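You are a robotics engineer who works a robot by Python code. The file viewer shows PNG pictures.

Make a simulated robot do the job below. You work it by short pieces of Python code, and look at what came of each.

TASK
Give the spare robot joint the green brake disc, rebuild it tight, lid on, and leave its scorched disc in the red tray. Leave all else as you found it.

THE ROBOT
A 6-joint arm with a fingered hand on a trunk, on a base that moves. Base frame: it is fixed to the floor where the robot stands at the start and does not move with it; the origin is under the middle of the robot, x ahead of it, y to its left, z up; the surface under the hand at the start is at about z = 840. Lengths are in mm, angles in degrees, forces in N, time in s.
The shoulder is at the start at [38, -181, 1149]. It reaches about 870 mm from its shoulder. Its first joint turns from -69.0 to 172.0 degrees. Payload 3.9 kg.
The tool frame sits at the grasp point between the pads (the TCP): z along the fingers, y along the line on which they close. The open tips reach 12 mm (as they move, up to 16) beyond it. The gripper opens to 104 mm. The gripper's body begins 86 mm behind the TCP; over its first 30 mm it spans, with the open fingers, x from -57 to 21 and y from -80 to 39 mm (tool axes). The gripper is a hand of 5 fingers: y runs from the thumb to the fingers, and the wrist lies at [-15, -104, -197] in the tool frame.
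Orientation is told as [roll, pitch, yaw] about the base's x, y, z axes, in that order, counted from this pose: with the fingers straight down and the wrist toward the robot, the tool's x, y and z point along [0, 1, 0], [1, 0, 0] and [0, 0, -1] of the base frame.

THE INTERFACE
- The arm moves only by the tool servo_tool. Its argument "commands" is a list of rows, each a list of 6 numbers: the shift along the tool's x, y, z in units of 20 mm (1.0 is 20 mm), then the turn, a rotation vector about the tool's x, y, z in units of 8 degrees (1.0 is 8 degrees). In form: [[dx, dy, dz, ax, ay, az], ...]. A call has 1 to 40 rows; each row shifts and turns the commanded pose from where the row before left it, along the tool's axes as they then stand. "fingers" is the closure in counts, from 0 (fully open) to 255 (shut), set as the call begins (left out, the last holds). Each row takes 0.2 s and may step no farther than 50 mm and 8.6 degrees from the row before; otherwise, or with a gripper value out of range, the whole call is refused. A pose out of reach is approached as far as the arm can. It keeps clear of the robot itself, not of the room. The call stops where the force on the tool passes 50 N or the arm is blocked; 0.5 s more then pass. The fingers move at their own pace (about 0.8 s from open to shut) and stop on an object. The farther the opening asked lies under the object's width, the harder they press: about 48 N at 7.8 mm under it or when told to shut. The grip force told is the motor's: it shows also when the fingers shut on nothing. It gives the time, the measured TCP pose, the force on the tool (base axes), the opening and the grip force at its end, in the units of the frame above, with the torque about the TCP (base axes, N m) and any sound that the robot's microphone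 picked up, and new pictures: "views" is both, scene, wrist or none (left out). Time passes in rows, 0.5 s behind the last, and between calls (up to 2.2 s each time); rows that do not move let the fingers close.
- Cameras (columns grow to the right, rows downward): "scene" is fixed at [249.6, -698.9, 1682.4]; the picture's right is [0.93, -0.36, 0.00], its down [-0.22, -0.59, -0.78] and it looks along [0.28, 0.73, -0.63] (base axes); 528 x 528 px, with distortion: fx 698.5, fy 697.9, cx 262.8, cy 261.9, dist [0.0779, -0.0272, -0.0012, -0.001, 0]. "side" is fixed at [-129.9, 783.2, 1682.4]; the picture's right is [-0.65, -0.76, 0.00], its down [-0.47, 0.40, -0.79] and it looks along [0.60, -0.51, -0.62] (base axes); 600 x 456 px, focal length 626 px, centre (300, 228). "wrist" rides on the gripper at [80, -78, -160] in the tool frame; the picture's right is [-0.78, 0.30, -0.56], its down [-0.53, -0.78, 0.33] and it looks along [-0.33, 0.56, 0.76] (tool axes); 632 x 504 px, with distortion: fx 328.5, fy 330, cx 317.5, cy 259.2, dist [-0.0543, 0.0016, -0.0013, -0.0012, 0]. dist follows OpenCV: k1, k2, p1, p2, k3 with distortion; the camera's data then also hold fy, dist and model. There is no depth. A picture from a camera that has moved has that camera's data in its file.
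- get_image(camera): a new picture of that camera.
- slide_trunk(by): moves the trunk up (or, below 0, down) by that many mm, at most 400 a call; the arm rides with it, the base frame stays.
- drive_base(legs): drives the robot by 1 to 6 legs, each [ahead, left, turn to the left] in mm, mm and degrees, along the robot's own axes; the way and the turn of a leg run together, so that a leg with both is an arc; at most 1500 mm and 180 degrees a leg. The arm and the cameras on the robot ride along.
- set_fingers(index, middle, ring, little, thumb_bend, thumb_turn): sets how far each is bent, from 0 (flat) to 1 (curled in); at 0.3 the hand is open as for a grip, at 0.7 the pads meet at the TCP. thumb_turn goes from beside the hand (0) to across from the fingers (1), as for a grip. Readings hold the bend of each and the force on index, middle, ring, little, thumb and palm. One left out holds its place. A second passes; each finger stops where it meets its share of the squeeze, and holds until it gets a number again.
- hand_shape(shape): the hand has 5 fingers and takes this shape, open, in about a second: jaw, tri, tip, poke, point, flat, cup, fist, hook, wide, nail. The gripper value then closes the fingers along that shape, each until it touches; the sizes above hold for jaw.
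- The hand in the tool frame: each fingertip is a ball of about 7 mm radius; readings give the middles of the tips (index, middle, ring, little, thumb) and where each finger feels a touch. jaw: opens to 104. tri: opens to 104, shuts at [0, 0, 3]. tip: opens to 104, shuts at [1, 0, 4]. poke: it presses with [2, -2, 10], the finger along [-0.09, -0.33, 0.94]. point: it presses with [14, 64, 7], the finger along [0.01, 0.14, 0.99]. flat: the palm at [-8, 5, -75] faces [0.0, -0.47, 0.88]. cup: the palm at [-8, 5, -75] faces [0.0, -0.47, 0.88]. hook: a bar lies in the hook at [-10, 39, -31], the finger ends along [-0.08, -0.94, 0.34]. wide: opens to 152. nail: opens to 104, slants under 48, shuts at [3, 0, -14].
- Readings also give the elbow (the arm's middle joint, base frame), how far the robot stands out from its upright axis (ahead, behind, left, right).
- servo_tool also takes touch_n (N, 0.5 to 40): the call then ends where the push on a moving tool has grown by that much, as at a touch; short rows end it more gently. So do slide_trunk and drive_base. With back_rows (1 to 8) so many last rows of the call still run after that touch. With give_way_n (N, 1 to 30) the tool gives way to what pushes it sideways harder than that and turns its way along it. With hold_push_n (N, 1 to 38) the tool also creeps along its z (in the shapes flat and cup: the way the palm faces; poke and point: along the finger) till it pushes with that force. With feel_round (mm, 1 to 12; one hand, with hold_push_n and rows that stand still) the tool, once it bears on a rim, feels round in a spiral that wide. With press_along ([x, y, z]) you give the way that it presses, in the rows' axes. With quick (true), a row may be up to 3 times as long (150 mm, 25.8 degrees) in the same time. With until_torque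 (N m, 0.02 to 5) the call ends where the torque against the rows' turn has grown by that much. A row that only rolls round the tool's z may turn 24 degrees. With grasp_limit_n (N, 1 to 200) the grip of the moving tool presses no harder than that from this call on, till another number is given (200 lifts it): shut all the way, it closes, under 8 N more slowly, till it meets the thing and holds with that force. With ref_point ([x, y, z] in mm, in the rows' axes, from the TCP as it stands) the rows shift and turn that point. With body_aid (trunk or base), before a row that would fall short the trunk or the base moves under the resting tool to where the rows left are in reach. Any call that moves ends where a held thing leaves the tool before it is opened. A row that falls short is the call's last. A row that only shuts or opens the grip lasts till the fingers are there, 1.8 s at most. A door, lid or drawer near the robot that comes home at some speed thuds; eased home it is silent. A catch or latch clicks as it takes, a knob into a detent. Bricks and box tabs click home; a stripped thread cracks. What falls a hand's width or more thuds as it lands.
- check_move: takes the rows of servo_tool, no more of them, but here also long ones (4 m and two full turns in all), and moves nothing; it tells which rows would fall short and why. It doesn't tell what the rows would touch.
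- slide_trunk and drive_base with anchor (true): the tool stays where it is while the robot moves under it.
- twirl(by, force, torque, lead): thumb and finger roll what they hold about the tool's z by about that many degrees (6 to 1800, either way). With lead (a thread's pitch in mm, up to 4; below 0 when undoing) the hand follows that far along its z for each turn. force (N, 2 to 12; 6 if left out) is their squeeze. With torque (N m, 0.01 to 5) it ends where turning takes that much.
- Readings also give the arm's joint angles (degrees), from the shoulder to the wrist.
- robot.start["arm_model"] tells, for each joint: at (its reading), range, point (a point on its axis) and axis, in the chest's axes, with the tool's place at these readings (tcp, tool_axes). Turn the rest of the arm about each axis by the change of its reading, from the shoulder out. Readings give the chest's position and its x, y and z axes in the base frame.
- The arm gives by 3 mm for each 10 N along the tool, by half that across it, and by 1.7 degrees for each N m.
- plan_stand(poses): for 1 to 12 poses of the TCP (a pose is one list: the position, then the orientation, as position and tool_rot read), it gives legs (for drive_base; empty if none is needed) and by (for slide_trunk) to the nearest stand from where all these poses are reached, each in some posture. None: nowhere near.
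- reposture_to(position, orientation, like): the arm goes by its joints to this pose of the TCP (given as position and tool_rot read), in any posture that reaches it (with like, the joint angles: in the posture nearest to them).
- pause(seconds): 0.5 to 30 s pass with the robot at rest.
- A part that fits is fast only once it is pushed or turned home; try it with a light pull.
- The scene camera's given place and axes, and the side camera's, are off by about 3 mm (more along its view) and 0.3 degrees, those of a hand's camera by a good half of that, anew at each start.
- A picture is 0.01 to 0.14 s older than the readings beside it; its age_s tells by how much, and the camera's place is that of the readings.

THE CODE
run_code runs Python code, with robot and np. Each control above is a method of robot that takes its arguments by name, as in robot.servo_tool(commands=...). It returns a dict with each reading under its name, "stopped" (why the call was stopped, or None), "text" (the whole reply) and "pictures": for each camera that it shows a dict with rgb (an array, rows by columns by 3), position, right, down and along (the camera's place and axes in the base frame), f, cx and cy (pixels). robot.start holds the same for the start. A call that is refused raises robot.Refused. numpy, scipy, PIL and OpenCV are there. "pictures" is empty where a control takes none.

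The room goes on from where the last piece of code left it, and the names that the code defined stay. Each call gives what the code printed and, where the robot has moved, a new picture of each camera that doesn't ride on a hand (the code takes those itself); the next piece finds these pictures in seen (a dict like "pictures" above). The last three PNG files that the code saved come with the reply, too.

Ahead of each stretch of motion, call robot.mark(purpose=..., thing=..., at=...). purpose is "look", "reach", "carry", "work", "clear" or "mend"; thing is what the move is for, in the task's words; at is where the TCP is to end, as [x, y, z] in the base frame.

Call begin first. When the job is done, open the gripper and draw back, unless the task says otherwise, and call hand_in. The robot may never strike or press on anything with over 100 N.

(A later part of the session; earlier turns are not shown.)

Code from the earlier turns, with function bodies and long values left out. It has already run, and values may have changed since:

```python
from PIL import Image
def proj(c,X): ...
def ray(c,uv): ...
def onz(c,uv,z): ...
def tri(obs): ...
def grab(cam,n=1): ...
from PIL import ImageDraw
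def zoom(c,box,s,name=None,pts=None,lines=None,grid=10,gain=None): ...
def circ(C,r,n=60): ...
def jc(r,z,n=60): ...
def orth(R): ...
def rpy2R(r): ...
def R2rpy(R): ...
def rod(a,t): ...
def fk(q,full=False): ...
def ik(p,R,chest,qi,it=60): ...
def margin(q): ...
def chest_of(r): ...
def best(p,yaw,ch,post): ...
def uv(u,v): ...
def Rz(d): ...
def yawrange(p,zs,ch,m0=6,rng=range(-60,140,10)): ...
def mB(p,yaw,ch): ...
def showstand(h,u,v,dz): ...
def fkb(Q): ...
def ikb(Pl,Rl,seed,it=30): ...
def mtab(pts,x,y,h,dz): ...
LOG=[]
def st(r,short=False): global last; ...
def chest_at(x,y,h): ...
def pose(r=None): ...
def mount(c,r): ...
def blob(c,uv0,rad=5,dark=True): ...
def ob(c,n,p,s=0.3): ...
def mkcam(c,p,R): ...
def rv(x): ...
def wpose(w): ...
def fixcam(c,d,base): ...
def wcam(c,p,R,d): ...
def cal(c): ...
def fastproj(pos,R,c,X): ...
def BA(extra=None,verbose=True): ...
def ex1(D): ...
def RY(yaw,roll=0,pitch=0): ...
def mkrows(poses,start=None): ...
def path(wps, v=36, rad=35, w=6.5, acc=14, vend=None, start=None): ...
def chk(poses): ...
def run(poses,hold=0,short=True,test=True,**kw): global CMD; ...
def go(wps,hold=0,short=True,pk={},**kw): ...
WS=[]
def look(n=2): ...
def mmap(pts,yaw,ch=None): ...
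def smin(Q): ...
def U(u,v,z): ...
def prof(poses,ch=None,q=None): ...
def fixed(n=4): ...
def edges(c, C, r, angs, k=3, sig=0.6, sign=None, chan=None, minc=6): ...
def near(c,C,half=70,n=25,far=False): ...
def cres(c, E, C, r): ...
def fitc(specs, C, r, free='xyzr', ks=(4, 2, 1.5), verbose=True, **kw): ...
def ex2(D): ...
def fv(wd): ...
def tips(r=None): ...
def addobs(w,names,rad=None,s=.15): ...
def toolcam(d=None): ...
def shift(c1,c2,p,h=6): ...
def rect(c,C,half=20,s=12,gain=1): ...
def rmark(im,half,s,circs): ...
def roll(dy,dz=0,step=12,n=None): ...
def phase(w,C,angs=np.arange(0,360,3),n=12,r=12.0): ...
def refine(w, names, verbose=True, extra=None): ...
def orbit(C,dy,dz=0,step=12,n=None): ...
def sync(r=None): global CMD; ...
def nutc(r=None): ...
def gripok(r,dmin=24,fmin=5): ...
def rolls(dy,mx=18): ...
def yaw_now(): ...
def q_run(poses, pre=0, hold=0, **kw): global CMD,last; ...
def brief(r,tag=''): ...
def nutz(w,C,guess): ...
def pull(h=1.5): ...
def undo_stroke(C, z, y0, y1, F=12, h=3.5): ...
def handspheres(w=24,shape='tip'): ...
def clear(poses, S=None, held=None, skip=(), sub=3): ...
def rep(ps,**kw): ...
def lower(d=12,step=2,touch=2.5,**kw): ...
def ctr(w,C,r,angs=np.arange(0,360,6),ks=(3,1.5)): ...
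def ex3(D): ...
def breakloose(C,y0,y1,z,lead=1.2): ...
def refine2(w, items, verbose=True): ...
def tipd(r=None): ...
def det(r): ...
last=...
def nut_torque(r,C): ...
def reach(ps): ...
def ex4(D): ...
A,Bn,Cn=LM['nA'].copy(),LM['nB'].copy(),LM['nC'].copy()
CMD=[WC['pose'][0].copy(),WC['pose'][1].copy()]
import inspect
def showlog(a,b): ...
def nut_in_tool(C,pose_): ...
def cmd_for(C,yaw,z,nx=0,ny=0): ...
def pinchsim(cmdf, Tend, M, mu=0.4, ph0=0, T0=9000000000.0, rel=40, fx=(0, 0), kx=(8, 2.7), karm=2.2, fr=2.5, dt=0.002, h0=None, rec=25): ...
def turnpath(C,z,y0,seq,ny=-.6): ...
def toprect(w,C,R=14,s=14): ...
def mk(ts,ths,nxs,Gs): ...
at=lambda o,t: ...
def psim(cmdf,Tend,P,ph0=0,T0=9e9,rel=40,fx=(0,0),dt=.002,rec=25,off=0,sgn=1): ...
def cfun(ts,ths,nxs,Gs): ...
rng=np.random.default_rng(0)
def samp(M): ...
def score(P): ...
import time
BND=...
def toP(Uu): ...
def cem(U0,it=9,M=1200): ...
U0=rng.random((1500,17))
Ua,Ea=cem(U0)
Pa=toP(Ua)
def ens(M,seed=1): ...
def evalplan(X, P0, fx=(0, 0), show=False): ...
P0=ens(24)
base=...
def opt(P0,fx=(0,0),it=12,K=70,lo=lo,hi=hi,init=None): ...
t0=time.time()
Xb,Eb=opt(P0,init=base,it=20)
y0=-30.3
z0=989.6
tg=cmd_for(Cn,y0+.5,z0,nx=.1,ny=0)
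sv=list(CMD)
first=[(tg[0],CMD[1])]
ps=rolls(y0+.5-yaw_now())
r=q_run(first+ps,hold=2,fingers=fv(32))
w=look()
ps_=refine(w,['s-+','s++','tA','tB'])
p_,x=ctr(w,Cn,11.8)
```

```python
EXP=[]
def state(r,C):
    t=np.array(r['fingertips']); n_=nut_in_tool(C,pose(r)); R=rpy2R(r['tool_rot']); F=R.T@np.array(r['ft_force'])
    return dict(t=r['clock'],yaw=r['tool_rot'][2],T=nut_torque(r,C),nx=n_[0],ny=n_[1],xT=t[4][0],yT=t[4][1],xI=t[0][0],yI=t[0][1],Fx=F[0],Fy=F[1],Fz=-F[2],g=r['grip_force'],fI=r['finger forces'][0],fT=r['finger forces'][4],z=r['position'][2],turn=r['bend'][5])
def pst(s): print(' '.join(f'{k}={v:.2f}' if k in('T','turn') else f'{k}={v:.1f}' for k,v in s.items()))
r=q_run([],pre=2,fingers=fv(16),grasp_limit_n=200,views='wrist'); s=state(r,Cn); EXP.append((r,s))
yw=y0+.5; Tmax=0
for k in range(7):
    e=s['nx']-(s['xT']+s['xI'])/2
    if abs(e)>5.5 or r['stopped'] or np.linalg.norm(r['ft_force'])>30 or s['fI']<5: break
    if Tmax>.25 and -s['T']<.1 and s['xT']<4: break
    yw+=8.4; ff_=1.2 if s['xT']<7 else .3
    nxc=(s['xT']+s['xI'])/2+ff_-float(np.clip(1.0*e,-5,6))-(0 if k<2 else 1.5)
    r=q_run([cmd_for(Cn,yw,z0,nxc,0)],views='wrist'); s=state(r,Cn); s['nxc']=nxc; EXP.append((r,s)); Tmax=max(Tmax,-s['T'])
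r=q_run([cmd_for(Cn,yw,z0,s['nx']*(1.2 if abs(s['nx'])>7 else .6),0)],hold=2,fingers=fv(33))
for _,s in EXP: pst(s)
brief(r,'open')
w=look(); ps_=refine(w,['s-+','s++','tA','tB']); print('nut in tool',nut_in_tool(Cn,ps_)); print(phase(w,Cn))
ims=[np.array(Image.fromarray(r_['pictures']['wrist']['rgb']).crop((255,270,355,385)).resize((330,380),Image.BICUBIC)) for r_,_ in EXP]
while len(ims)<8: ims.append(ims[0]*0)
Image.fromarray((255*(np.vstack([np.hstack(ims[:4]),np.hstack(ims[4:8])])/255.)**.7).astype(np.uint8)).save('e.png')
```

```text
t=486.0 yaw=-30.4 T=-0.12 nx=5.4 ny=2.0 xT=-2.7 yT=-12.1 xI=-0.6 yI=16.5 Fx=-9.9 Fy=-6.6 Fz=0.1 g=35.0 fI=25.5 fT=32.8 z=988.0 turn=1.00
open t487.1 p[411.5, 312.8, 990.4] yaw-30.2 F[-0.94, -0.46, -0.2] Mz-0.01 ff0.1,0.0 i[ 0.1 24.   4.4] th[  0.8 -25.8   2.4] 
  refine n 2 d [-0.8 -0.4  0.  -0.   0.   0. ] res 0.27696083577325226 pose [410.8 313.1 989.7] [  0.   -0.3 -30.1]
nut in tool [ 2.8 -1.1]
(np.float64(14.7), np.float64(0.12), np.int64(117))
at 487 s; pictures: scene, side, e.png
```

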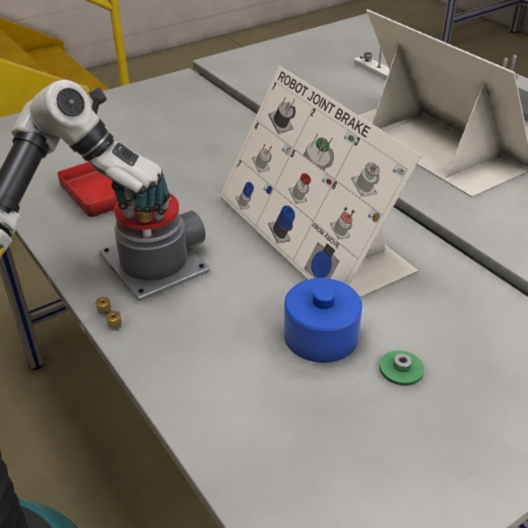

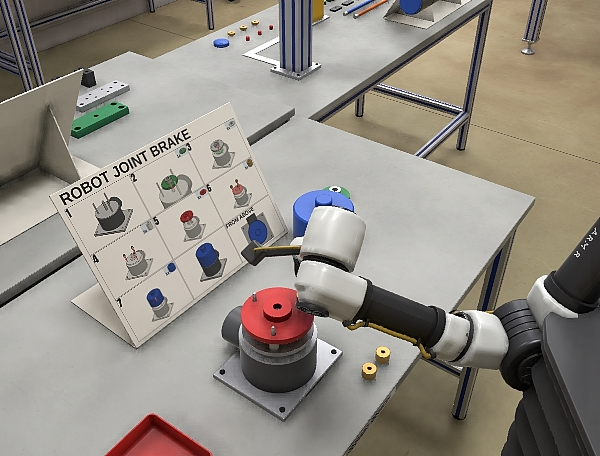

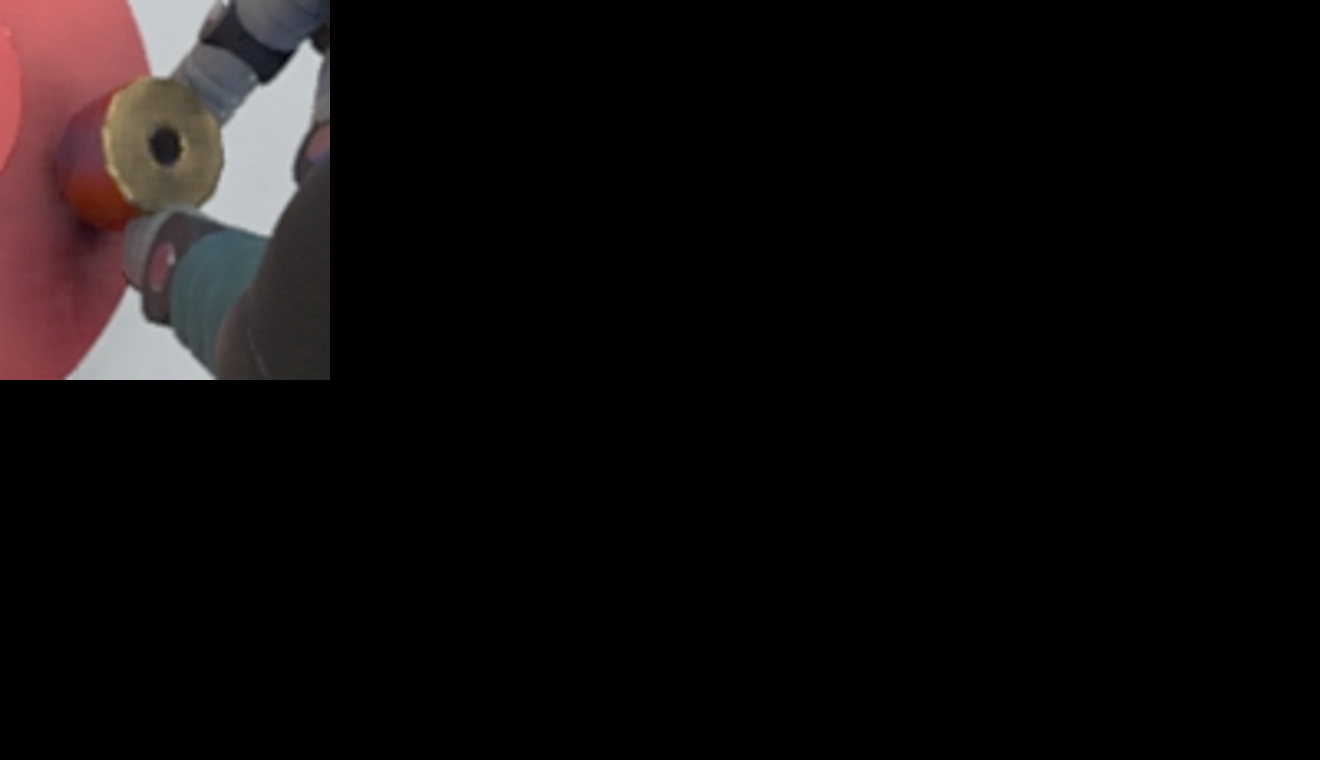

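```python
r6,s6=EXP[0]; print(r6['fingertips'],r6['touch'],r6['moment'],r6['ft_force'],r6['tool_rot'],r6['bend'],r6['grip_width'])
w6=dict(r6['pictures']['wrist']); w6['kind']='wrist'; w6['r']=LOG[-2]; w6['cmd']=(CMD[0].copy(),CMD[1].copy())
try:
    ps_=refine(w6,['s-+','s++','tA','tB']); print(nut_in_tool(Cn,ps_)); p_,x=ctr(w6,Cn,11.8); print('seen',x)
except Exception as e: print(e)
src=inspect.getsource(psim).replace('def psim(','def psim2(')
src=src.replace("np.round((a-psi[:,None])/(np.pi/6))*np.pi/6","np.round((a-psi[:,None])/st_)*st_").replace("ap=11.6-sm; hw=ap*np.tan(np.pi/12)","st_=2*np.pi/c1('n'); ap=12*np.cos(st_/2)**.5-sm; hw=ap*np.tan(st_/2)")
src=src.replace("sy=12.3*(Y-sg*s)","sy=12.3*(Y-sg*s); sx[:,-1]-=np.abs(sy[:,-1])*(P['bT']+P['gT']*X[:,-1]); sx[:,0]-=np.abs(sy[:,0])*P['bI']")
exec(src)
BND=dict(v0=(.5,150,1),muI=(.05,1.5,1),muT=(.01,1.5,1),kT=(.3,4,0),k2=(0,10,0),xp=(5,10,0),xm=(2,7,0),cT=(.25,2,1),kI=(3,25,0),sm=(0,9,0),ka=(1.5,3,0),fr=(0,3,0),o1=(-1,1,0),o2=(-1,1,0),o3=(-1,1,0),o4=(-1,1,0),o5=(-.7,.7,0),ob=(-2,2,0),ph=(0,1,0),bT=(-.4,.4,0),bI=(-.4,.4,0),gT=(0,.04,0))
NP_=len(BND)
def score2(P,n):
    P=dict(P); M=len(P['v0']); P['n']=np.full(M,n); ph=P['ph']*360/n; ob=P['ob']
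    a=psim2(cfun([0,.5,.51,1.5],[0]*4,[1.5]*4,[3,3,42,42]),3.25,P,ph0=5.3+ph,off=P['o1']+ob)
    b=psim2(cfun([0,.8,.81,2.2,3],[0,0,0,35,35],[1.4]*5,[22]*5),2.55,P,ph0=-27.8+ph,off=P['o2']+ob)
    c=psim2(cfun([0,.3,.7,1.1,1.6,2.0,3],[0,0,16.8,33.4,33.4,49.6,49.6],[-.1,-.1,2.8,3.3,3.3,3.2,3.2],[32,32,32,32,32,42,42]),2.3,P,ph0=ph,off=P['o3']+ob)
    d=psim2(cfun([0,.2,.4,.6,.8,3],[0,0,8.4,16.8,25.2,25.2],[-.7,-.7,.4,1.2,1.2,1.2],[35]*6),1.1,P,ph0=1.5+ph,off=P['o4']+ob)
    e=psim2(cfun([0,3],[0,0],[.1,.1],[32,32]),1.15,P,ph0=ph,off=P['o5']+ob)
    f=lambda o,t,T,nx,xt:np.c_[(at(o,t)[:,2]-T)/45,(at(o,t)[:,3]-ob-nx)/1.,(at(o,t)[:,6]-xt)/1.]
    return np.c_[f(a,1.4,126,5.5,-5.2),np.minimum(at(a,3.2)[:,3]-8,0)/2,np.minimum(at(b,2.5)[:,3]-9,0)/1.5,f(c,1.35,175,3.7,7.7),f(c,2.25,352,2.7,9.1),f(d,1.05,42,-1.9,9.6),f(e,1.1,120,5.4,-2.7)]
def cem2(n,it=14,M=700):
    Uall=rng.random((1500,NP_)); Eall=(score2(toP(Uall),n)**2).sum(1)
    for j in range(it):
        o=np.argsort(Eall)[:40]; El=Uall[o]; Ee=Eall[o]; pk=lambda:El[rng.integers(0,40,M)]
        Un=np.clip(pk()+.6*(pk()-pk())*(rng.random((M,NP_))<.6)+rng.normal(0,.02,(M,NP_)),0,1)
        Uall=np.r_[El,Un]; Eall=np.r_[Ee,(score2(toP(Un),n)**2).sum(1)]
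    o=np.argsort(Eall)[:40]; return Uall[o],Eall[o]
FIT={}; print(list(BND)); t0=time.time()
for n in (12,8):
    Ub,Eb=cem2(n); Pb=toP(Ub); FIT[n]=Pb; np.set_printoptions(precision=2); print(n,time.time()-t0); print(np.c_[Eb,np.array(list(Pb.values())).T][:4]); np.set_printoptions(precision=1); print(score2(Pb,n)[:1])
```

```text
[[-0.6, 16.5, 1.5], [-8.3, -3.8, -56.1], [-24.9, -6.7, -63.2], [-36.1, -7.0, -69.1], [-2.7, -12.1, 1.1]] [[2.3, 13.2, 2.0], None, None, None, [-1.6, -8.0, 0.8]] [0.0, 0.02, -0.1] [-10.7, -5.2, 0.1] [-0.2, -0.1, -30.4] [0.65, 0.99, 1.0, 1.0, 0.63, 1.0] 21.1
  refine n 2 d [-0.1 -0.1  0.3  0.   0.   0. ] res 0.60972952310415 pose [406.3 312.  987.7] [ -0.2  -0.1 -30.4]
[6.  2.2]
seen [411.  316.5 993.4  11.9]
['v0', 'muI', 'muT', 'kT', 'k2', 'xp', 'xm', 'cT', 'kI', 'sm', 'ka', 'fr', 'o1', 'o2', 'o3', 'o4', 'o5', 'ob', 'ph', 'bT', 'bI', 'gT']
12 45.59747076034546
[[42.34  1.98  0.43  0.42  1.86  6.91  6.76  3.41  0.25  7.18  0.5   2.47  3.    0.81  0.34 -1.   -1.    0.7   1.86  0.82 -0.15  0.4   0.03]
 [43.11  2.    0.49  0.43  1.11  7.04  6.94  3.46  0.29  8.82  0.    2.44  3.    0.89  0.84 -1.   -0.84  0.69  1.74  0.78 -0.14  0.37  0.01]
 [43.17  0.5   0.62  0.41  0.82  6.86  5.68  2.83  0.46  6.5   1.39  2.98  2.87  0.8   0.25 -0.88 -0.72  0.69  2.    0.72 -0.12  0.4   0.01]
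 [43.22  2.97  0.61  0.42  1.1   6.69  5.35  3.18  0.35  7.08  0.12  3.    1.87  0.61  0.93 -0.87 -1.    0.6   1.88  0.8  -0.13  0.4   0.02]]
[[ 0.9 -1.4  0.8  0.  -0.  -1.1 -0.9 -0.4 -1.4  0.1  0.2  1.6  3.1 -2.7 -0.5 -3.8 -0.8]]
8 92.41893768310547
[[27.31 60.    0.17  1.34  0.31  6.4   6.23  5.42  0.27 25.    0.88  2.99  0.71 -1.   -0.68 -0.91 -0.89  0.56  1.77  0.24  0.04  0.26  0.01]
 [28.32 57.82  0.14  1.2   0.33  6.    6.21  6.06  0.26 23.57  1.33  3.    1.27 -0.83 -0.53 -0.93 -0.79  0.64  1.85  0.23  0.04  0.23  0.  ]
 [30.1  43.25  0.36  1.22  0.37  4.86  5.5   6.33  0.25 25.    0.57  2.9   0.84 -0.88 -1.   -0.96 -0.97  0.63  1.88  0.25 -0.02  0.07  0.01]
 [30.26 47.35  0.12  1.21  0.3   5.58  6.22  5.52  0.25 23.95  0.13  3.    1.75 -0.95  0.49 -0.85 -0.97  0.64  1.88  0.21 -0.03 -0.37  0.  ]]
[[-1.7  0.8  0.   0.   0.  -1.2 -1.1  0.5  0.5  0.3  1.7 -1.5  2.9 -2.5  0.1 -0.5  0.4]]
at 487 s; pictures: none, as the robot has not moved
```

```python
def ballov(w,r,box=(255,270,355,385),s=6,C=Cn):
    c=cal(w); p,R=w.get('pose') or wpose(w); t=p+np.array(r['fingertips'])[[0,4]]@R.T; L=[]
    for X in t:
        d=X-c['position']; d/=np.linalg.norm(d); a=np.cross(d,[0,0,1]); a/=np.linalg.norm(a); b=np.cross(d,a); an=np.radians(np.arange(0,360,12))
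        L.append(X+7*(np.outer(np.cos(an),a)+np.outer(np.sin(an),b)))
    an=np.radians(np.arange(0,360,10))
    for z in (C[2],C[2]-9,C[2]-20): L.append(np.c_[C[0]+11.8*np.cos(an),C[1]+11.8*np.sin(an),np.full(36,z)])
    tc=[p+R@np.array(x) for x in (r.get('touch') or []) if x]
    return np.array(zoom(c,box,s,lines=L,pts=np.array(list(t)+tc),gain=.6))
wD1=[w_ for w_ in WS if abs(w_['r']['clock']-466.9)<.05][0]; w149=[w_ for w_ in WS if abs(w_['r']['clock']-455.4)<.05][0]; w151=[w_ for w_ in WS if abs(w_['r']['clock']-457.8)<.05][0]
Image.fromarray(np.vstack([np.hstack([ballov(w149,w149['r']),ballov(w151,w151['r'])]),np.hstack([ballov(wD1,wD1['r']),ballov(w6,r6)])])).save('e.png')
```

```text
at 487 s; pictures: e.png
```

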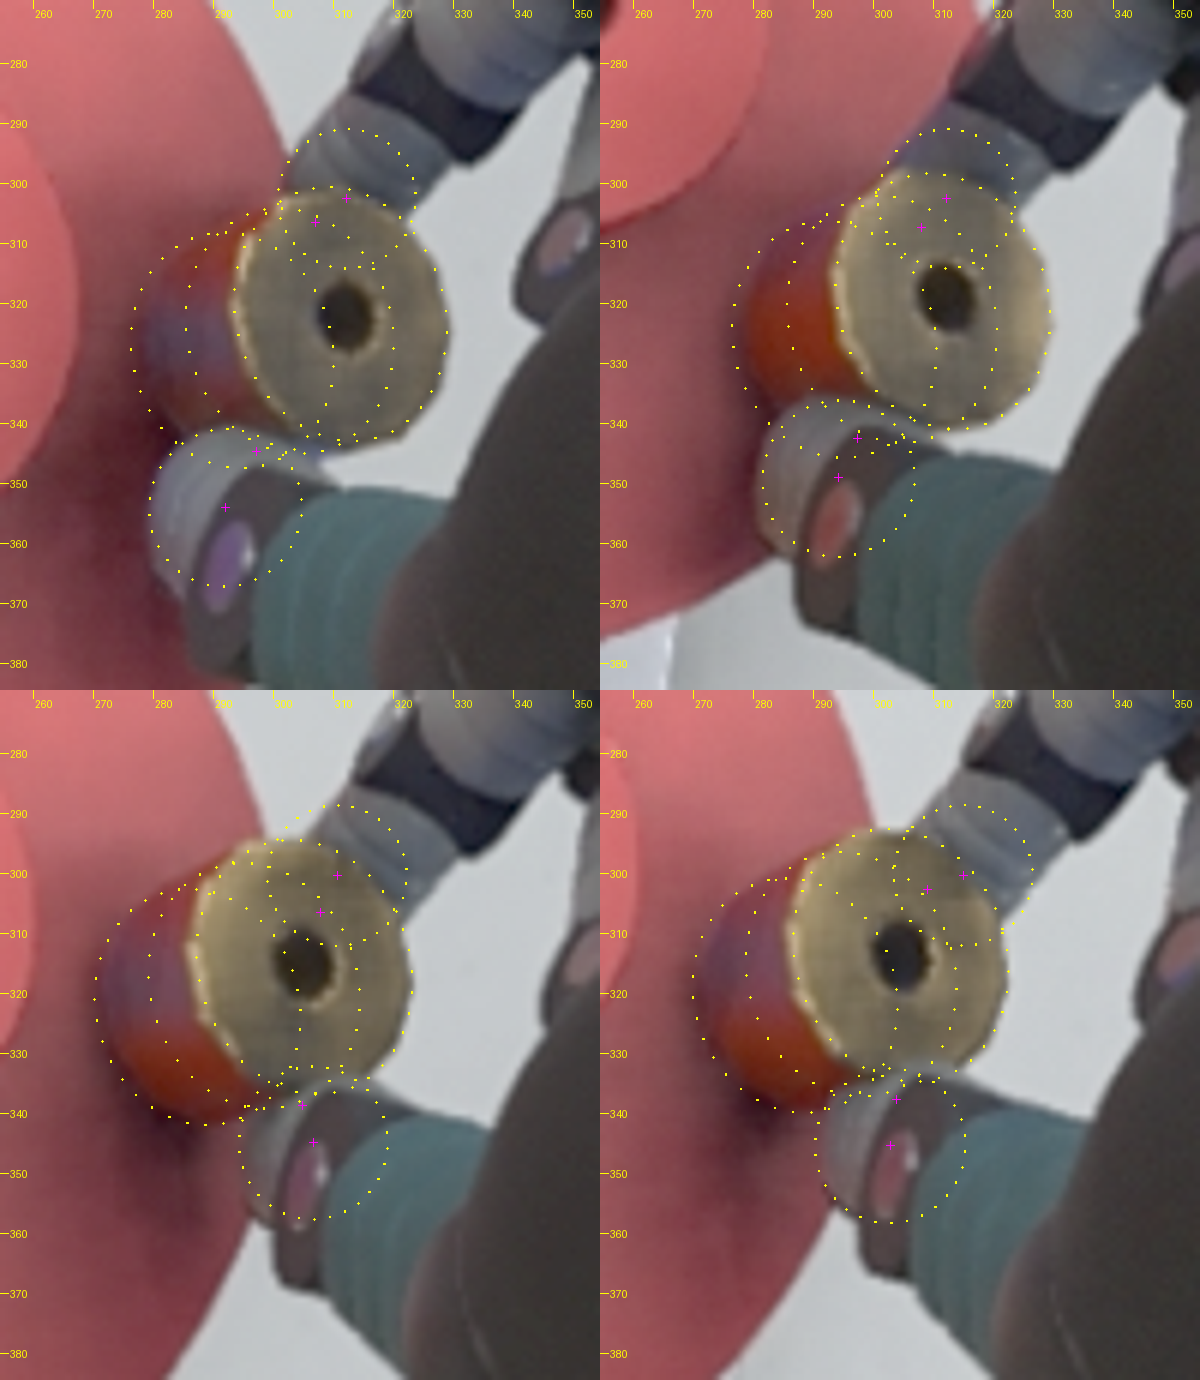

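```python
for i in (14,16): print(LOG[i]['text'][:1500],'\n',LOG[i]['stopped'],'\n----')
import linecache
ks=[k for k in linecache.cache if 'twirl' in ''.join(linecache.cache[k][2] if len(linecache.cache[k])>2 else '') and 'site-packages' not in k]
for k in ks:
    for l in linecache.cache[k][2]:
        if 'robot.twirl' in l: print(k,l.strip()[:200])
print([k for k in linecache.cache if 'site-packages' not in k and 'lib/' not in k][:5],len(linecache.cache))
```

```text
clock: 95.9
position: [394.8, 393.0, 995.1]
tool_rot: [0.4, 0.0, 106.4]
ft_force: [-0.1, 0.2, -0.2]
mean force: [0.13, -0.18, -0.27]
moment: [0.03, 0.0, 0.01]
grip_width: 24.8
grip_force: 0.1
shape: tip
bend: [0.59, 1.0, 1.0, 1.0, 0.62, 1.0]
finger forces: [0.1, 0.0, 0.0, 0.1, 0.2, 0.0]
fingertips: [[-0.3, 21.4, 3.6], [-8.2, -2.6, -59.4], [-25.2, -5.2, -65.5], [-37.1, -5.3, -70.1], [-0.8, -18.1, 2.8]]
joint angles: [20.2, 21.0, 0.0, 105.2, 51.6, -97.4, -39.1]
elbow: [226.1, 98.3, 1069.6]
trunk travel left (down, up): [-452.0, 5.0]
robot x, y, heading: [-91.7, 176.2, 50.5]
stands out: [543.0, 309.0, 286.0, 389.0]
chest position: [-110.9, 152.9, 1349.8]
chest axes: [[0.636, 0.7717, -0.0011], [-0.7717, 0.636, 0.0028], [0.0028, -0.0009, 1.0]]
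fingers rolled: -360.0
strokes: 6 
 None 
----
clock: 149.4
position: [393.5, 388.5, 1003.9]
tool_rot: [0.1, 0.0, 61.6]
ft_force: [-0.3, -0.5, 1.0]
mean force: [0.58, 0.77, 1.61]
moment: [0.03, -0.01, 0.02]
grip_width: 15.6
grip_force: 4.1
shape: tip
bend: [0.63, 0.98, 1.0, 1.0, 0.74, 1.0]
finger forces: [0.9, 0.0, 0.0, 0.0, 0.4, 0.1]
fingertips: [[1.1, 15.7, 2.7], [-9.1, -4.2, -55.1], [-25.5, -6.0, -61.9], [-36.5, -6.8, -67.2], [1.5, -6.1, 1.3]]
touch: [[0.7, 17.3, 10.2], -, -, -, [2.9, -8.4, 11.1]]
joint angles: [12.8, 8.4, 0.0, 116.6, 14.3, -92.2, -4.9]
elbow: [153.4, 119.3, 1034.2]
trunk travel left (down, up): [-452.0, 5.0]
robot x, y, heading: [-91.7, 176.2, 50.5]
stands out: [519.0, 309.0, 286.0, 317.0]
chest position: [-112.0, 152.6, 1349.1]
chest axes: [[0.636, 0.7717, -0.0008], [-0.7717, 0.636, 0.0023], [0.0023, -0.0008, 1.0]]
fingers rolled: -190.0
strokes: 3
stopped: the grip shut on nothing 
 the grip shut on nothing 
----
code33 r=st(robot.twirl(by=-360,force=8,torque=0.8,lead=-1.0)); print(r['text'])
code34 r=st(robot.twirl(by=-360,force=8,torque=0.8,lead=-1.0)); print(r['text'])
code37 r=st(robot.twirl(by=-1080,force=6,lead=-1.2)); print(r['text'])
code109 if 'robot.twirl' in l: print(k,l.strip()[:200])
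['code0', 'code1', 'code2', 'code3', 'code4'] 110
at 487 s; pictures: none, as the robot has not moved
```

```python
robot.mark(purpose='work',thing='third brass nut',at=[411,316,989])
EXP=[]
def step(tag,ps,**kw):
    r=q_run(ps,**kw); s=state(r,Cn); EXP.append((r,s,tag)); return s
yw=y0+.5
r=q_run([cmd_for(Cn,yw,z0,-.6,0)],hold=1); 
s=step('grip',[],pre=2,fingers=255,grasp_limit_n=12)
def okk(s): return abs(s['nx']-(s['xT']+s['xI'])/2)<5 and np.hypot(s['Fx'],s['Fy'])<20 and s['fI']>3
if okk(s): s=step('lift',[cmd_for(Cn,yw,z0+4,-.6,0)],hold=2)
if okk(s): s=step('wait',[],pre=4)
if okk(s): s=step('down',[cmd_for(Cn,yw+8.4,z0,.5,0)],hold=1)
for a,nx in ((16.8,1.5),(25.2,2),(33.6,2),(42,2)):
    if okk(s): s=step('turn',[cmd_for(Cn,yw+a,z0,nx,0)])
if okk(s): s=step('wait',[],pre=4)
r=q_run([cmd_for(Cn,yaw_now(),z0,s['nx']*(1.2 if abs(s['nx'])>7 else .4),0)],hold=2,fingers=fv(33))
for r_,s,tag in EXP: print(tag,r_.get('mean force'),r_['moment'],end=' '); pst(s)
brief(r,'open')
w=look(); ps_=refine(w,['s-+','s++','tA','tB']); print('nut in tool',nut_in_tool(Cn,ps_)); print(phase(w,Cn))
```

```text
grip [-0.26, 0.06, 0.15] [0.0, -0.02, -0.01] t=489.5 yaw=-30.2 T=-0.01 nx=-1.0 ny=-1.4 xT=-0.2 yT=-19.5 xI=1.2 yI=16.9 Fx=-0.9 Fy=-1.4 Fz=-0.3 g=5.1 fI=4.5 fT=5.9 z=988.9 turn=1.00
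lift [-0.48, 0.69, -3.84] [0.0, 0.01, 0.02] t=490.6 yaw=-30.1 T=0.02 nx=-0.7 ny=-1.0 xT=1.3 yT=-18.1 xI=0.2 yI=16.2 Fx=0.1 Fy=-2.2 Fz=-4.3 g=12.0 fI=9.0 fT=10.9 z=991.5 turn=1.00
wait [-1.17, 1.43, -4.95] [0.0, 0.0, -0.02] t=491.6 yaw=-30.1 T=-0.02 nx=-0.7 ny=-1.0 xT=1.3 yT=-18.1 xI=0.2 yI=16.2 Fx=0.4 Fy=-1.7 Fz=-4.8 g=12.1 fI=9.4 fT=11.2 z=991.5 turn=1.00
down None [-0.03, -0.02, 0.03] t=492.5 yaw=-21.8 T=0.03 nx=0.6 ny=-1.9 xT=1.7 yT=-17.7 xI=0.2 yI=16.2 Fx=1.8 Fy=-1.5 Fz=0.2 g=11.4 fI=10.1 fT=11.5 z=990.0 turn=1.00
turn None [0.0, -0.01, -0.04] t=493.2 yaw=-13.6 T=-0.04 nx=2.0 ny=-0.6 xT=2.5 yT=-18.4 xI=0.9 yI=15.4 Fx=1.5 Fy=-1.0 Fz=0.9 g=12.2 fI=9.9 fT=11.1 z=989.9 turn=1.00
turn None [0.0, -0.02, -0.07] t=493.9 yaw=-5.3 T=-0.07 nx=1.8 ny=-0.8 xT=3.0 yT=-16.4 xI=0.9 yI=15.4 Fx=1.7 Fy=-2.8 Fz=0.6 g=12.1 fI=9.3 fT=11.9 z=990.6 turn=1.00
turn None [0.01, 0.0, -0.19] t=494.4 yaw=3.0 T=-0.19 nx=1.7 ny=-0.5 xT=3.0 yT=-16.4 xI=0.9 yI=15.4 Fx=1.8 Fy=-1.3 Fz=1.4 g=12.1 fI=10.9 fT=12.4 z=990.4 turn=1.00
turn None [0.03, -0.04, -0.23] t=495.0 yaw=11.6 T=-0.23 nx=1.8 ny=0.1 xT=5.2 yT=-15.6 xI=-0.2 yI=16.0 Fx=2.0 Fy=0.1 Fz=-0.5 g=12.1 fI=12.6 fT=13.3 z=990.8 turn=1.00
wait [1.61, -0.8, 0.39] [0.03, -0.03, 0.03] t=496.4 yaw=11.9 T=0.04 nx=6.2 ny=-1.8 xT=-8.9 yT=-9.4 xI=0.4 yI=13.2 Fx=-8.3 Fy=3.5 Fz=0.8 g=11.4 fI=8.8 fT=9.8 z=989.1 turn=1.00
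open t498.2 p[412.8, 313.4, 989.1] yaw11.8 F[-0.26, -0.25, -0.32] Mz0.0 ff0.0,0.1 i[-0.5 24.1  4.7] th[  0.  -25.1   2.6] 
  refine n 2 d [-0.2 -0.   0.4  0.  -0.   0.1] res 2.043017243510974 pose [412.4 313.2 989.3] [-0.1 -0.2 11.9]
nut in tool [ 3.1 -0.6]
(np.float64(16.2), np.float64(0.18), np.int64(110))
at 498 s; pictures: scene, side
```

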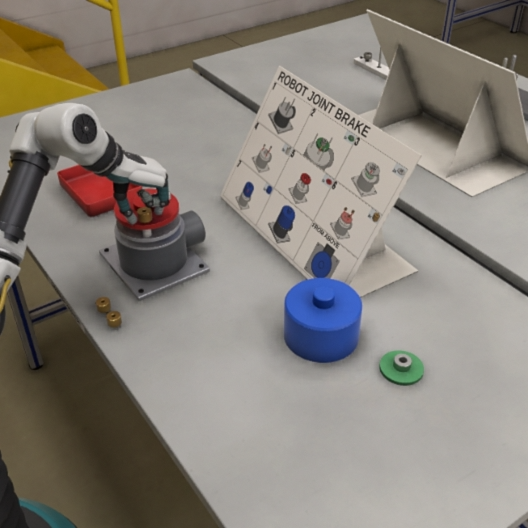

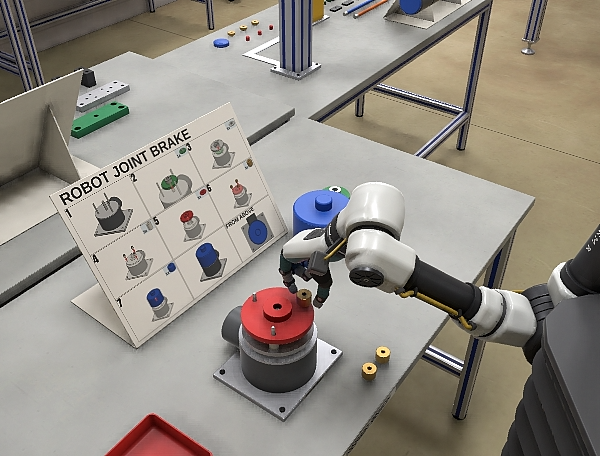

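```python
robot.mark(purpose='work',thing='third brass nut',at=[413,315,990])
ya=-40.; tg=cmd_for(Cn,ya,990.0,nx=-.6,ny=-1.4)
sv=list(CMD); first=[(tg[0],CMD[1])]; CMD[0]=tg[0]; ps=rolls(ya-yaw_now()); CMD[0]=sv[0]
r=q_run(first+ps,hold=1,fingers=fv(30)); brief(r,'back')
w=look(); ps_=refine(w,['s-+','s++','tA','tB']); print('nut in tool',nut_in_tool(Cn,ps_)); print(phase(w,Cn)); 
p_,x=ctr(w,Cn,11.8); print('nut seen',x, nut_in_tool(x[:2],ps_))
```

```text
back t499.7 p[414.0, 315.2, 988.7] yaw-40.5 F[0.6, 0.6, -0.2] Mz0.0 ff0.0,0.0 i[ 0.  21.3  4.1] th[ -0.2 -23.4   2.3] 
  refine n 2 d [-0.1 -0.2  0.5  0.   0.   0. ] res 0.5028834516707548 pose [413.6 315.4 989.1] [  0.2  -0.4 -40.5]
nut in tool [-1.1 -2.2]
(np.float64(15.4), np.float64(0.15), np.int64(117))
nut seen [411.2 316.9 993.4  12.1] [-0.4 -2.7]
at 500 s; pictures: scene, side
```

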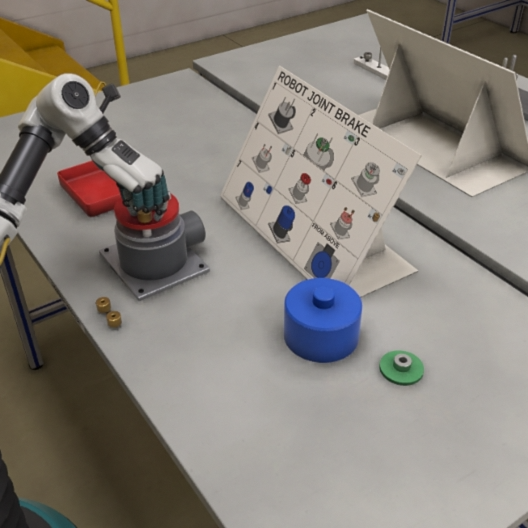

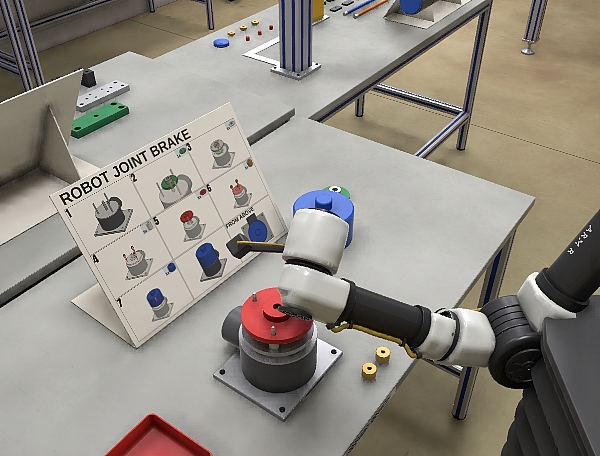

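```python
p0,R0=CMD[0].copy(),CMD[1].copy()
ps=[(p0,Rz(a)@R0) for a in (14,33,53,73)]
r=q_run(ps,pre=3,fingers=fv(12),grasp_limit_n=27); r1=r; s=state(r,Cn)
r=q_run([cmd_for(Cn,yaw_now(),990,s['nx']*(1.2 if abs(s['nx'])>7 else .4),0)],hold=2,fingers=fv(32))
pst(s); print(r1['touch'],r1['moment']); brief(r,'open')
w=look(); ps_=refine(w,['s-+','s++','tA','tB']); print('nut in tool',nut_in_tool(Cn,ps_)); print(phase(w,Cn))
zoom(cal(w),(230,240,400,410),6,'w.png')
```

```text
STOP stopped in row 7: the held thing left the tool; the commanded pose is now the measured one
t=502.5 yaw=32.6 T=-0.02 nx=-3.2 ny=-11.2 xT=7.0 yT=4.7 xI=0.6 yI=15.8 Fx=5.4 Fy=14.9 Fz=2.1 g=0.0 fI=0.0 fT=18.2 z=991.7 turn=1.00
[None, None, None, None, [3.0, 0.6, 0.3]] [0.08, 0.06, -0.03]
open t504.6 p[406.3, 311.7, 988.2] yaw32.6 F[6.6, 5.79, 1.32] Mz-0.01 ff2.3,0.0 i[ 0.5 23.7  3.6] th[ -0.4 -23.9   3.5] 
  refine n 1 d [ 0.5 -0.2  0.  -0.  -0.  -0. ] res 0.27547949156840446 pose [406.2 311.8 988.1] [-0.2  0.3 32.6]
nut in tool [0.9 6.4]
(np.float64(11.7), np.float64(0.09), np.int64(112))
at 505 s; pictures: scene, side, w.png
```

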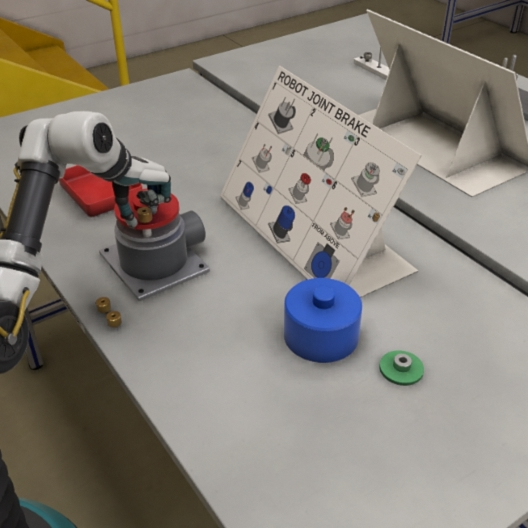

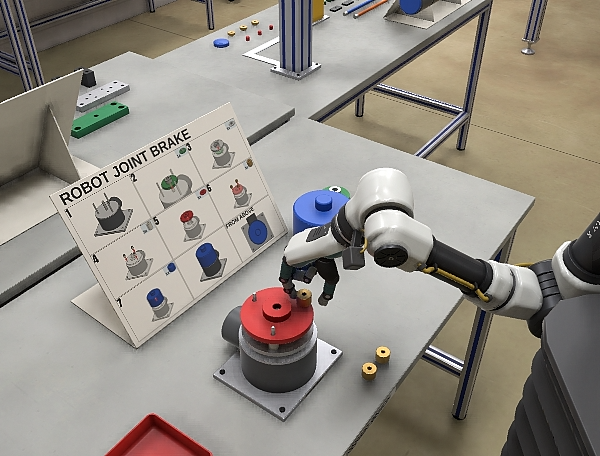

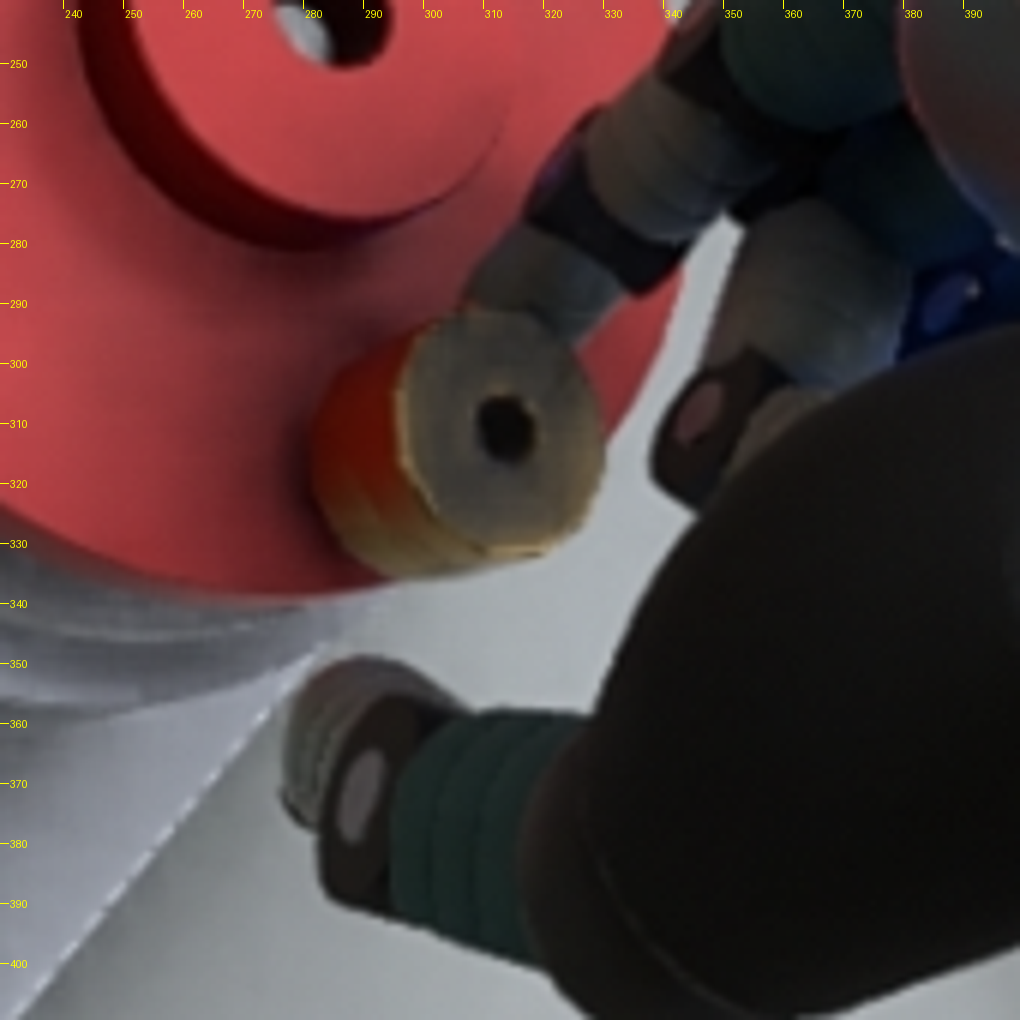

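```python
wn=look(16); wn['pose']=w['pose']
wa=[w_ for w_ in WS if abs(w_['r']['clock']-478.8)<.05][0]; wb=[w_ for w_ in WS if abs(w_['r']['clock']-498.2)<.05][0]
ims=[]
for w_ in (wa,wb,wn):
    p_,x=ctr(w_,Cn,11.8); im=rect(cal(w_),[x[0],x[1],Cn[2]],half=16,s=14,gain=.6); d=ImageDraw.Draw(im)
    for a in np.radians(np.arange(15,360,30)): d.line([224+14*13.2*np.cos(a),224-14*13.2*np.sin(a),224+14*15*np.cos(a),224-14*15*np.sin(a)],fill=(0,255,255))
    ims.append(np.array(im)); print(x,phase(w_,Cn),phase(w_,Cn,angs=np.arange(60,200,2)),phase(w_,Cn,angs=np.arange(200,370,2)))
Image.fromarray(np.hstack(ims)).save('e.png'); print(CMD[0],last['touch'] if 'touch' in last else None,last['moment'])
```

```text
[411.1 316.2 993.4  12.1] (np.float64(13.0), np.float64(0.14), np.int64(114)) (np.float64(18.3), np.float64(0.15), np.int64(69)) (np.float64(12.7), np.float64(0.16), np.int64(75))
[411.5 316.6 993.4  12.1] (np.float64(16.2), np.float64(0.18), np.int64(110)) (np.float64(17.4), np.float64(0.15), np.int64(69)) (np.float64(16.6), np.float64(0.17), np.int64(73))
[410.7 316.4 993.4  12. ] (np.float64(13.1), np.float64(0.1), np.int64(114)) (np.float64(13.3), np.float64(0.06), np.int64(70)) (np.float64(16.8), np.float64(0.08), np.int64(76))
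[410.5 317.1 990. ] [[-1.3, 17.9, 4.4], None, None, None, None] [0.05, 0.01, -0.01]
at 505 s; pictures: e.png
```

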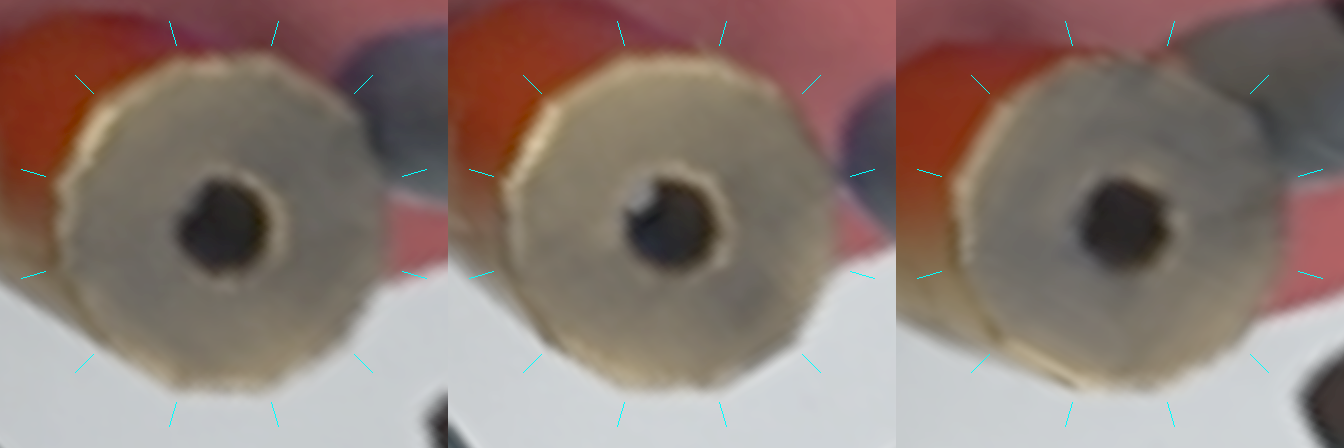

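```python
LB=[w_ for w_ in WS if 300<w_['r']['clock']<440]
for w_ in LB:
    try: print(w_['r']['clock'],phase(w_,Bn+[0,0,max(0,(w_['r']['clock']-337)/100*5)]),end='; ')
    except Exception as e: print('x',end=' ')
print()
def fixP(M,**kw):
    d=dict(v0=2,muI=.9,muT=.9,kT=1.8,k2=3,xp=8,xm=8,cT=.4,kI=10,sm=3,ka=2.2,fr=2.5,n=12,bT=0,bI=0,gT=0); d.update(kw)
    return {k:np.broadcast_to(np.array(v,float),(M,)).copy() for k,v in d.items()}
mu=np.array([.1,.3,.6,.9,1.3,.6,.9,1.3]); P=fixP(8,muI=mu,muT=mu,kT=[1.8]*5+[1.1]*3)
def summ(o,tag):
    k=o[:,:,2].argmax(0); print(tag,'Tmax',o[:,:,2].max(0).round(),'at',o[k,np.arange(o.shape[1]),1].round(),'end T',o[-1,:,2].round(),'nx',o[-1,:,3].round(),'xT',o[-1,:,6].round(),'yT',o[-1,:,8].round())
summ(psim2(cfun([0,.6,1.4,2],[0,0,73,73],[-.7,-.7,2.2,2.2],[27]*4),1.8,P,ph0=10),'tip27 73')
summ(psim2(cfun([0,.6,3.2,4],[0,0,42,42],[-.7,-.7,2.5,2.5],[12]*4),3.6,P,ph0=0),'tip12 42')
summ(psim2(cfun([0,.6,1.2,2],[0,0,40,40],[0,0,3.2,3.2],[38]*4),1.6,P,ph0=0),'tip38 40')
for G in (20,30,45):
  for nx0,nx1 in ((.3,.3),(.3,-6),(3,3),(3,-4)):
    summ(psim2(cfun([0,.6,1.4,2],[0,0,50,50],[nx0,nx0,nx1,nx1],[G]*4),1.8,P,ph0=0,fx=(9.3,-8.8,0)),f'tri{G} {nx0} {nx1}')
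```

```text
301.2 (np.float64(17.5), np.float64(0.16), np.int64(100)); 304.5 (np.float64(15.2), np.float64(0.14), np.int64(69)); 306.6 (np.float64(15.6), np.float64(0.06), np.int64(103)); 308.9 (np.float64(13.6), np.float64(0.15), np.int64(101)); 309.4 (np.float64(7.8), np.float64(0.14), np.int64(54)); 311.6 (np.float64(13.9), np.float64(0.18), np.int64(119)); 313.3 (np.float64(20.2), np.float64(0.05), np.int64(76)); 315.5 (np.float64(15.4), np.float64(0.18), np.int64(113)); 316.9 (np.float64(23.4), np.float64(0.2), np.int64(37)); 318.1 (np.float64(15.2), np.float64(0.16), np.int64(120)); 319.5 (np.float64(13.2), np.float64(0.13), np.int64(118)); 320.9 (np.float64(13.2), np.float64(0.11), np.int64(114)); 322.0 (np.float64(12.0), np.float64(0.14), np.int64(105)); 322.5 (np.float64(13.3), np.float64(0.12), np.int64(103)); 323.0 (np.float64(13.0), np.float64(0.12), np.int64(99)); 323.6 (np.float64(12.9), np.float64(0.13), np.int64(101)); 324.2 (np.float64(11.8), np.float64(0.12), np.int64(102)); 324.8 (np.float64(11.9), np.float64(0.11), np.int64(101)); 325.5 (np.float64(11.9), np.float64(0.11), np.int64(102)); 326.8 (np.float64(17.7), np.float64(0.06), np.int64(102)); 328.8 (np.float64(20.4), np.float64(0.13), np.int64(109)); 330.4 (np.float64(22.0), np.float64(0.05), np.int64(87)); 333.0 (np.float64(21.3), np.float64(0.11), np.int64(120)); 334.3 (np.float64(19.7), np.float64(0.13), np.int64(98)); 336.1 (np.float64(25.8), np.float64(0.14), np.int64(107)); 337.8 (np.float64(20.8), np.float64(0.21), np.int64(108)); 414.4 (np.float64(1.6), np.float64(0.09), np.int64(110)); 439.6 (np.float64(10.5), np.float64(0.15), np.int64(113)); 
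tip27 73 Tmax [124. 204. 417. 622. 652. 430. 553. 576.] at [41. 46. 59. 73. 73. 68. 73. 73.] end T [-78.  62. 169. 378. 361. 134. 292. 281.] nx [-5. -3. -1.  3.  4.  0.  4.  5.] xT [ 6.  9. 10. 14. 14. 12. 15. 15.] yT [-13. -13. -13. -12. -12. -13. -12. -12.]
tip12 42 Tmax [ 79. 109. 180. 251. 283. 185. 239. 254.] at [40. 42. 38. 42. 42. 42. 42. 42.] end T [ 40.  97. 148. 194. 215. 140. 179. 190.] nx [1. 1. 1. 2. 2. 1. 2. 3.] xT [1. 4. 6. 8. 8. 9. 9. 9.] yT [-17. -17. -16. -16. -16. -16. -16. -16.]
tip38 40 Tmax [200. 277. 277. 277. 277. 227. 227. 227.] at [13. 23. 23. 23. 23. 23. 23. 23.] end T [ 65.  67. 140. 140. 140.  84.  84.  84.] nx [-6.  3.  3.  3.  3.  4.  4.  4.] xT [ 9.  9. 10. 10. 10. 11. 11. 11.] yT [-11. -14. -14. -14. -14. -14. -14. -14.]
tri20 0.3 0.3 Tmax [ 98. 151. 235. 315. 416. 209. 303. 376.] at [13. 13. 38. 16. 19. 13. 13. 19.] end T [  8.  35.  97. 141. 214.  65. 112. 200.] nx [-1. -1. -0.  0.  1. -0.  0.  1.] xT [4. 6. 7. 8. 8. 8. 9. 9.] yT [-15. -14. -14. -14. -15. -14. -14. -15.]
tri20 0.3 -6 Tmax [ 88. 142. 221. 301. 427. 204. 285. 395.] at [ 9. 13. 41. 44. 16. 13. 13. 16.] end T [-31.  -2.  74. 172. 236.  52. 122. 167.] nx [-4. -4. -2. -1. -1. -2. -1. -0.] xT [4. 5. 6. 7. 7. 7. 8. 8.] yT [-14. -14. -14. -14. -14. -14. -14. -14.]
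tri20 3 3 Tmax [105. 184. 247. 345. 493. 236. 329. 467.] at [38. 41. 16. 22. 38. 19. 25. 41.] end T [ -5.  79. 114. 188. 305.  83. 185. 286.] nx [2. 1. 1. 2. 3. 1. 3. 4.] xT [-1.  4.  6.  7.  8.  7.  8.  9.] yT [-15. -15. -15. -15. -16. -15. -15. -16.]
tri20 3 -4 Tmax [ 84. 152. 235. 315. 456. 228. 298. 435.] at [41. 13. 16. 19. 28. 16. 19. 31.] end T [-14.  20. 101. 155. 181.  68. 112. 145.] nx [-2. -2. -1. -1. -0. -1. -0.  0.] xT [2. 4. 5. 5. 5. 5. 6. 6.] yT [-15. -15. -15. -15. -15. -15. -15. -15.]
tri30 0.3 0.3 Tmax [107. 180. 288. 442. 530. 280. 409. 452.] at [16. 19. 13. 19. 50. 13. 19. 50.] end T [-55.  54. 136. 201. 382.  95. 223. 313.] nx [-1. -1.  0.  1.  2.  1.  2.  3.] xT [ 7.  8.  8.  9. 10.  9. 10. 11.] yT [-13. -13. -13. -14. -14. -13. -14. -14.]
tri30 0.3 -6 Tmax [105. 180. 278. 420. 547. 261. 410. 512.] at [38. 19. 22. 16. 47. 13. 16. 50.] end T [ 39.  -7. 160. 229. 375. 109. 170. 362.] nx [-8. -2. -1. -1.  1. -1. -0.  1.] xT [ 8.  6.  7.  8.  9.  8.  8. 10.] yT [ -9. -13. -13. -13. -14. -13. -13. -14.]
tri30 3 3 Tmax [149. 234. 349. 480. 576. 339. 448. 532.] at [38. 13. 19. 38. 47. 22. 41. 50.] end T [ 36.  84. 167. 308. 412. 158. 276. 397.] nx [1. 1. 2. 3. 5. 3. 4. 6.] xT [-1.  6.  7.  9. 10.  8. 10. 11.] yT [-14. -14. -14. -15. -15. -14. -15. -15.]
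tri30 3 -4 Tmax [110. 214. 337. 471. 522. 326. 436. 471.] at [47. 13. 19. 28. 38. 19. 31. 41.] end T [-58.  64. 157. 195. 368. 105. 169. 318.] nx [-2. -1. -0.  0.  2.  0.  1.  3.] xT [3. 5. 5. 6. 8. 6. 7. 9.] yT [-14. -14. -14. -14. -15. -14. -14. -15.]
tri45 0.3 0.3 Tmax [202. 323. 421. 502. 527. 367. 443. 449.] at [22. 25. 28. 25. 50. 28. 25. 50.] end T [ 51.  68. 136. 371. 387.  88. 304. 316.] nx [-6. -0.  0.  3.  3.  1.  3.  4.] xT [10.  8.  9. 10. 11. 10. 11. 12.] yT [ -3. -11. -12. -13. -13. -12. -13. -13.]
tri45 0.3 -6 Tmax [182. 319. 446. 524. 603. 402. 494. 526.] at [22. 25. 28. 50. 50. 28. 50. 50.] end T [-11. 214. 169. 341. 462. 130. 363. 392.] nx [-10.  -2.  -1.   1.   3.  -0.   2.   3.] xT [ 7.  9.  8.  9. 10.  9. 10. 11.] yT [ -3. -10. -12. -13. -13. -12. -13. -13.]
tri45 3 3 Tmax [171. 303. 463. 522. 542. 398. 465. 464.] at [16. 13. 31. 47. 50. 31. 50. 50.] end T [  6.  57. 298. 371. 415. 234. 339. 338.] nx [8. 1. 3. 5. 6. 4. 6. 6.] xT [-8.  7.  9. 10. 11. 10. 11. 11.] yT [ -3. -13. -14. -14. -14. -14. -14. -14.]
tri45 3 -4 Tmax [273. 284. 484. 511. 537. 438. 449. 484.] at [28.  9. 28. 31. 47. 28. 31. 50.] end T [106.  95. 157. 372. 442.  96. 307. 368.] nx [-1. -1.  0.  3.  4.  1.  4.  5.] xT [ 1.  5.  6.  8. 10.  7.  9. 10.] yT [-13. -12. -13. -14. -14. -13. -14. -14.]
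at 505 s; pictures: none, as the robot has not moved
```

```python
Sn,Dn=fixed(12)
ims=[]
p=proj(cal(Dn),[424,360,965])[0]; box=(p[0]-45,p[1]-45,p[0]+45,p[1]+45)
for nm in ('D3','D4','D5','D6','D10','Dn'):
    im=zoom(cal(globals()[nm]),box,5,gain=.8); ImageDraw.Draw(im).text((200,430),nm,fill=(0,255,255)); ims.append(np.array(im)[:450,:450])
Image.fromarray(np.vstack([np.hstack(ims[:3]),np.hstack(ims[3:])])).save('d.png')
ims=[]
p=proj(cal(Sn),[424,360,965])[0]; box=(p[0]-45,p[1]-45,p[0]+45,p[1]+45)
for nm in ('S3','S4','S5','S6','S7','Sn'):
    im=zoom(cal(globals()[nm]),box,5,gain=.8); ImageDraw.Draw(im).text((200,430),nm,fill=(0,255,255)); ims.append(np.array(im)[:450,:450])
Image.fromarray(np.vstack([np.hstack(ims[:3]),np.hstack(ims[3:])])).save('s.png')
```

```text
at 505 s; pictures: d.png, s.png
```

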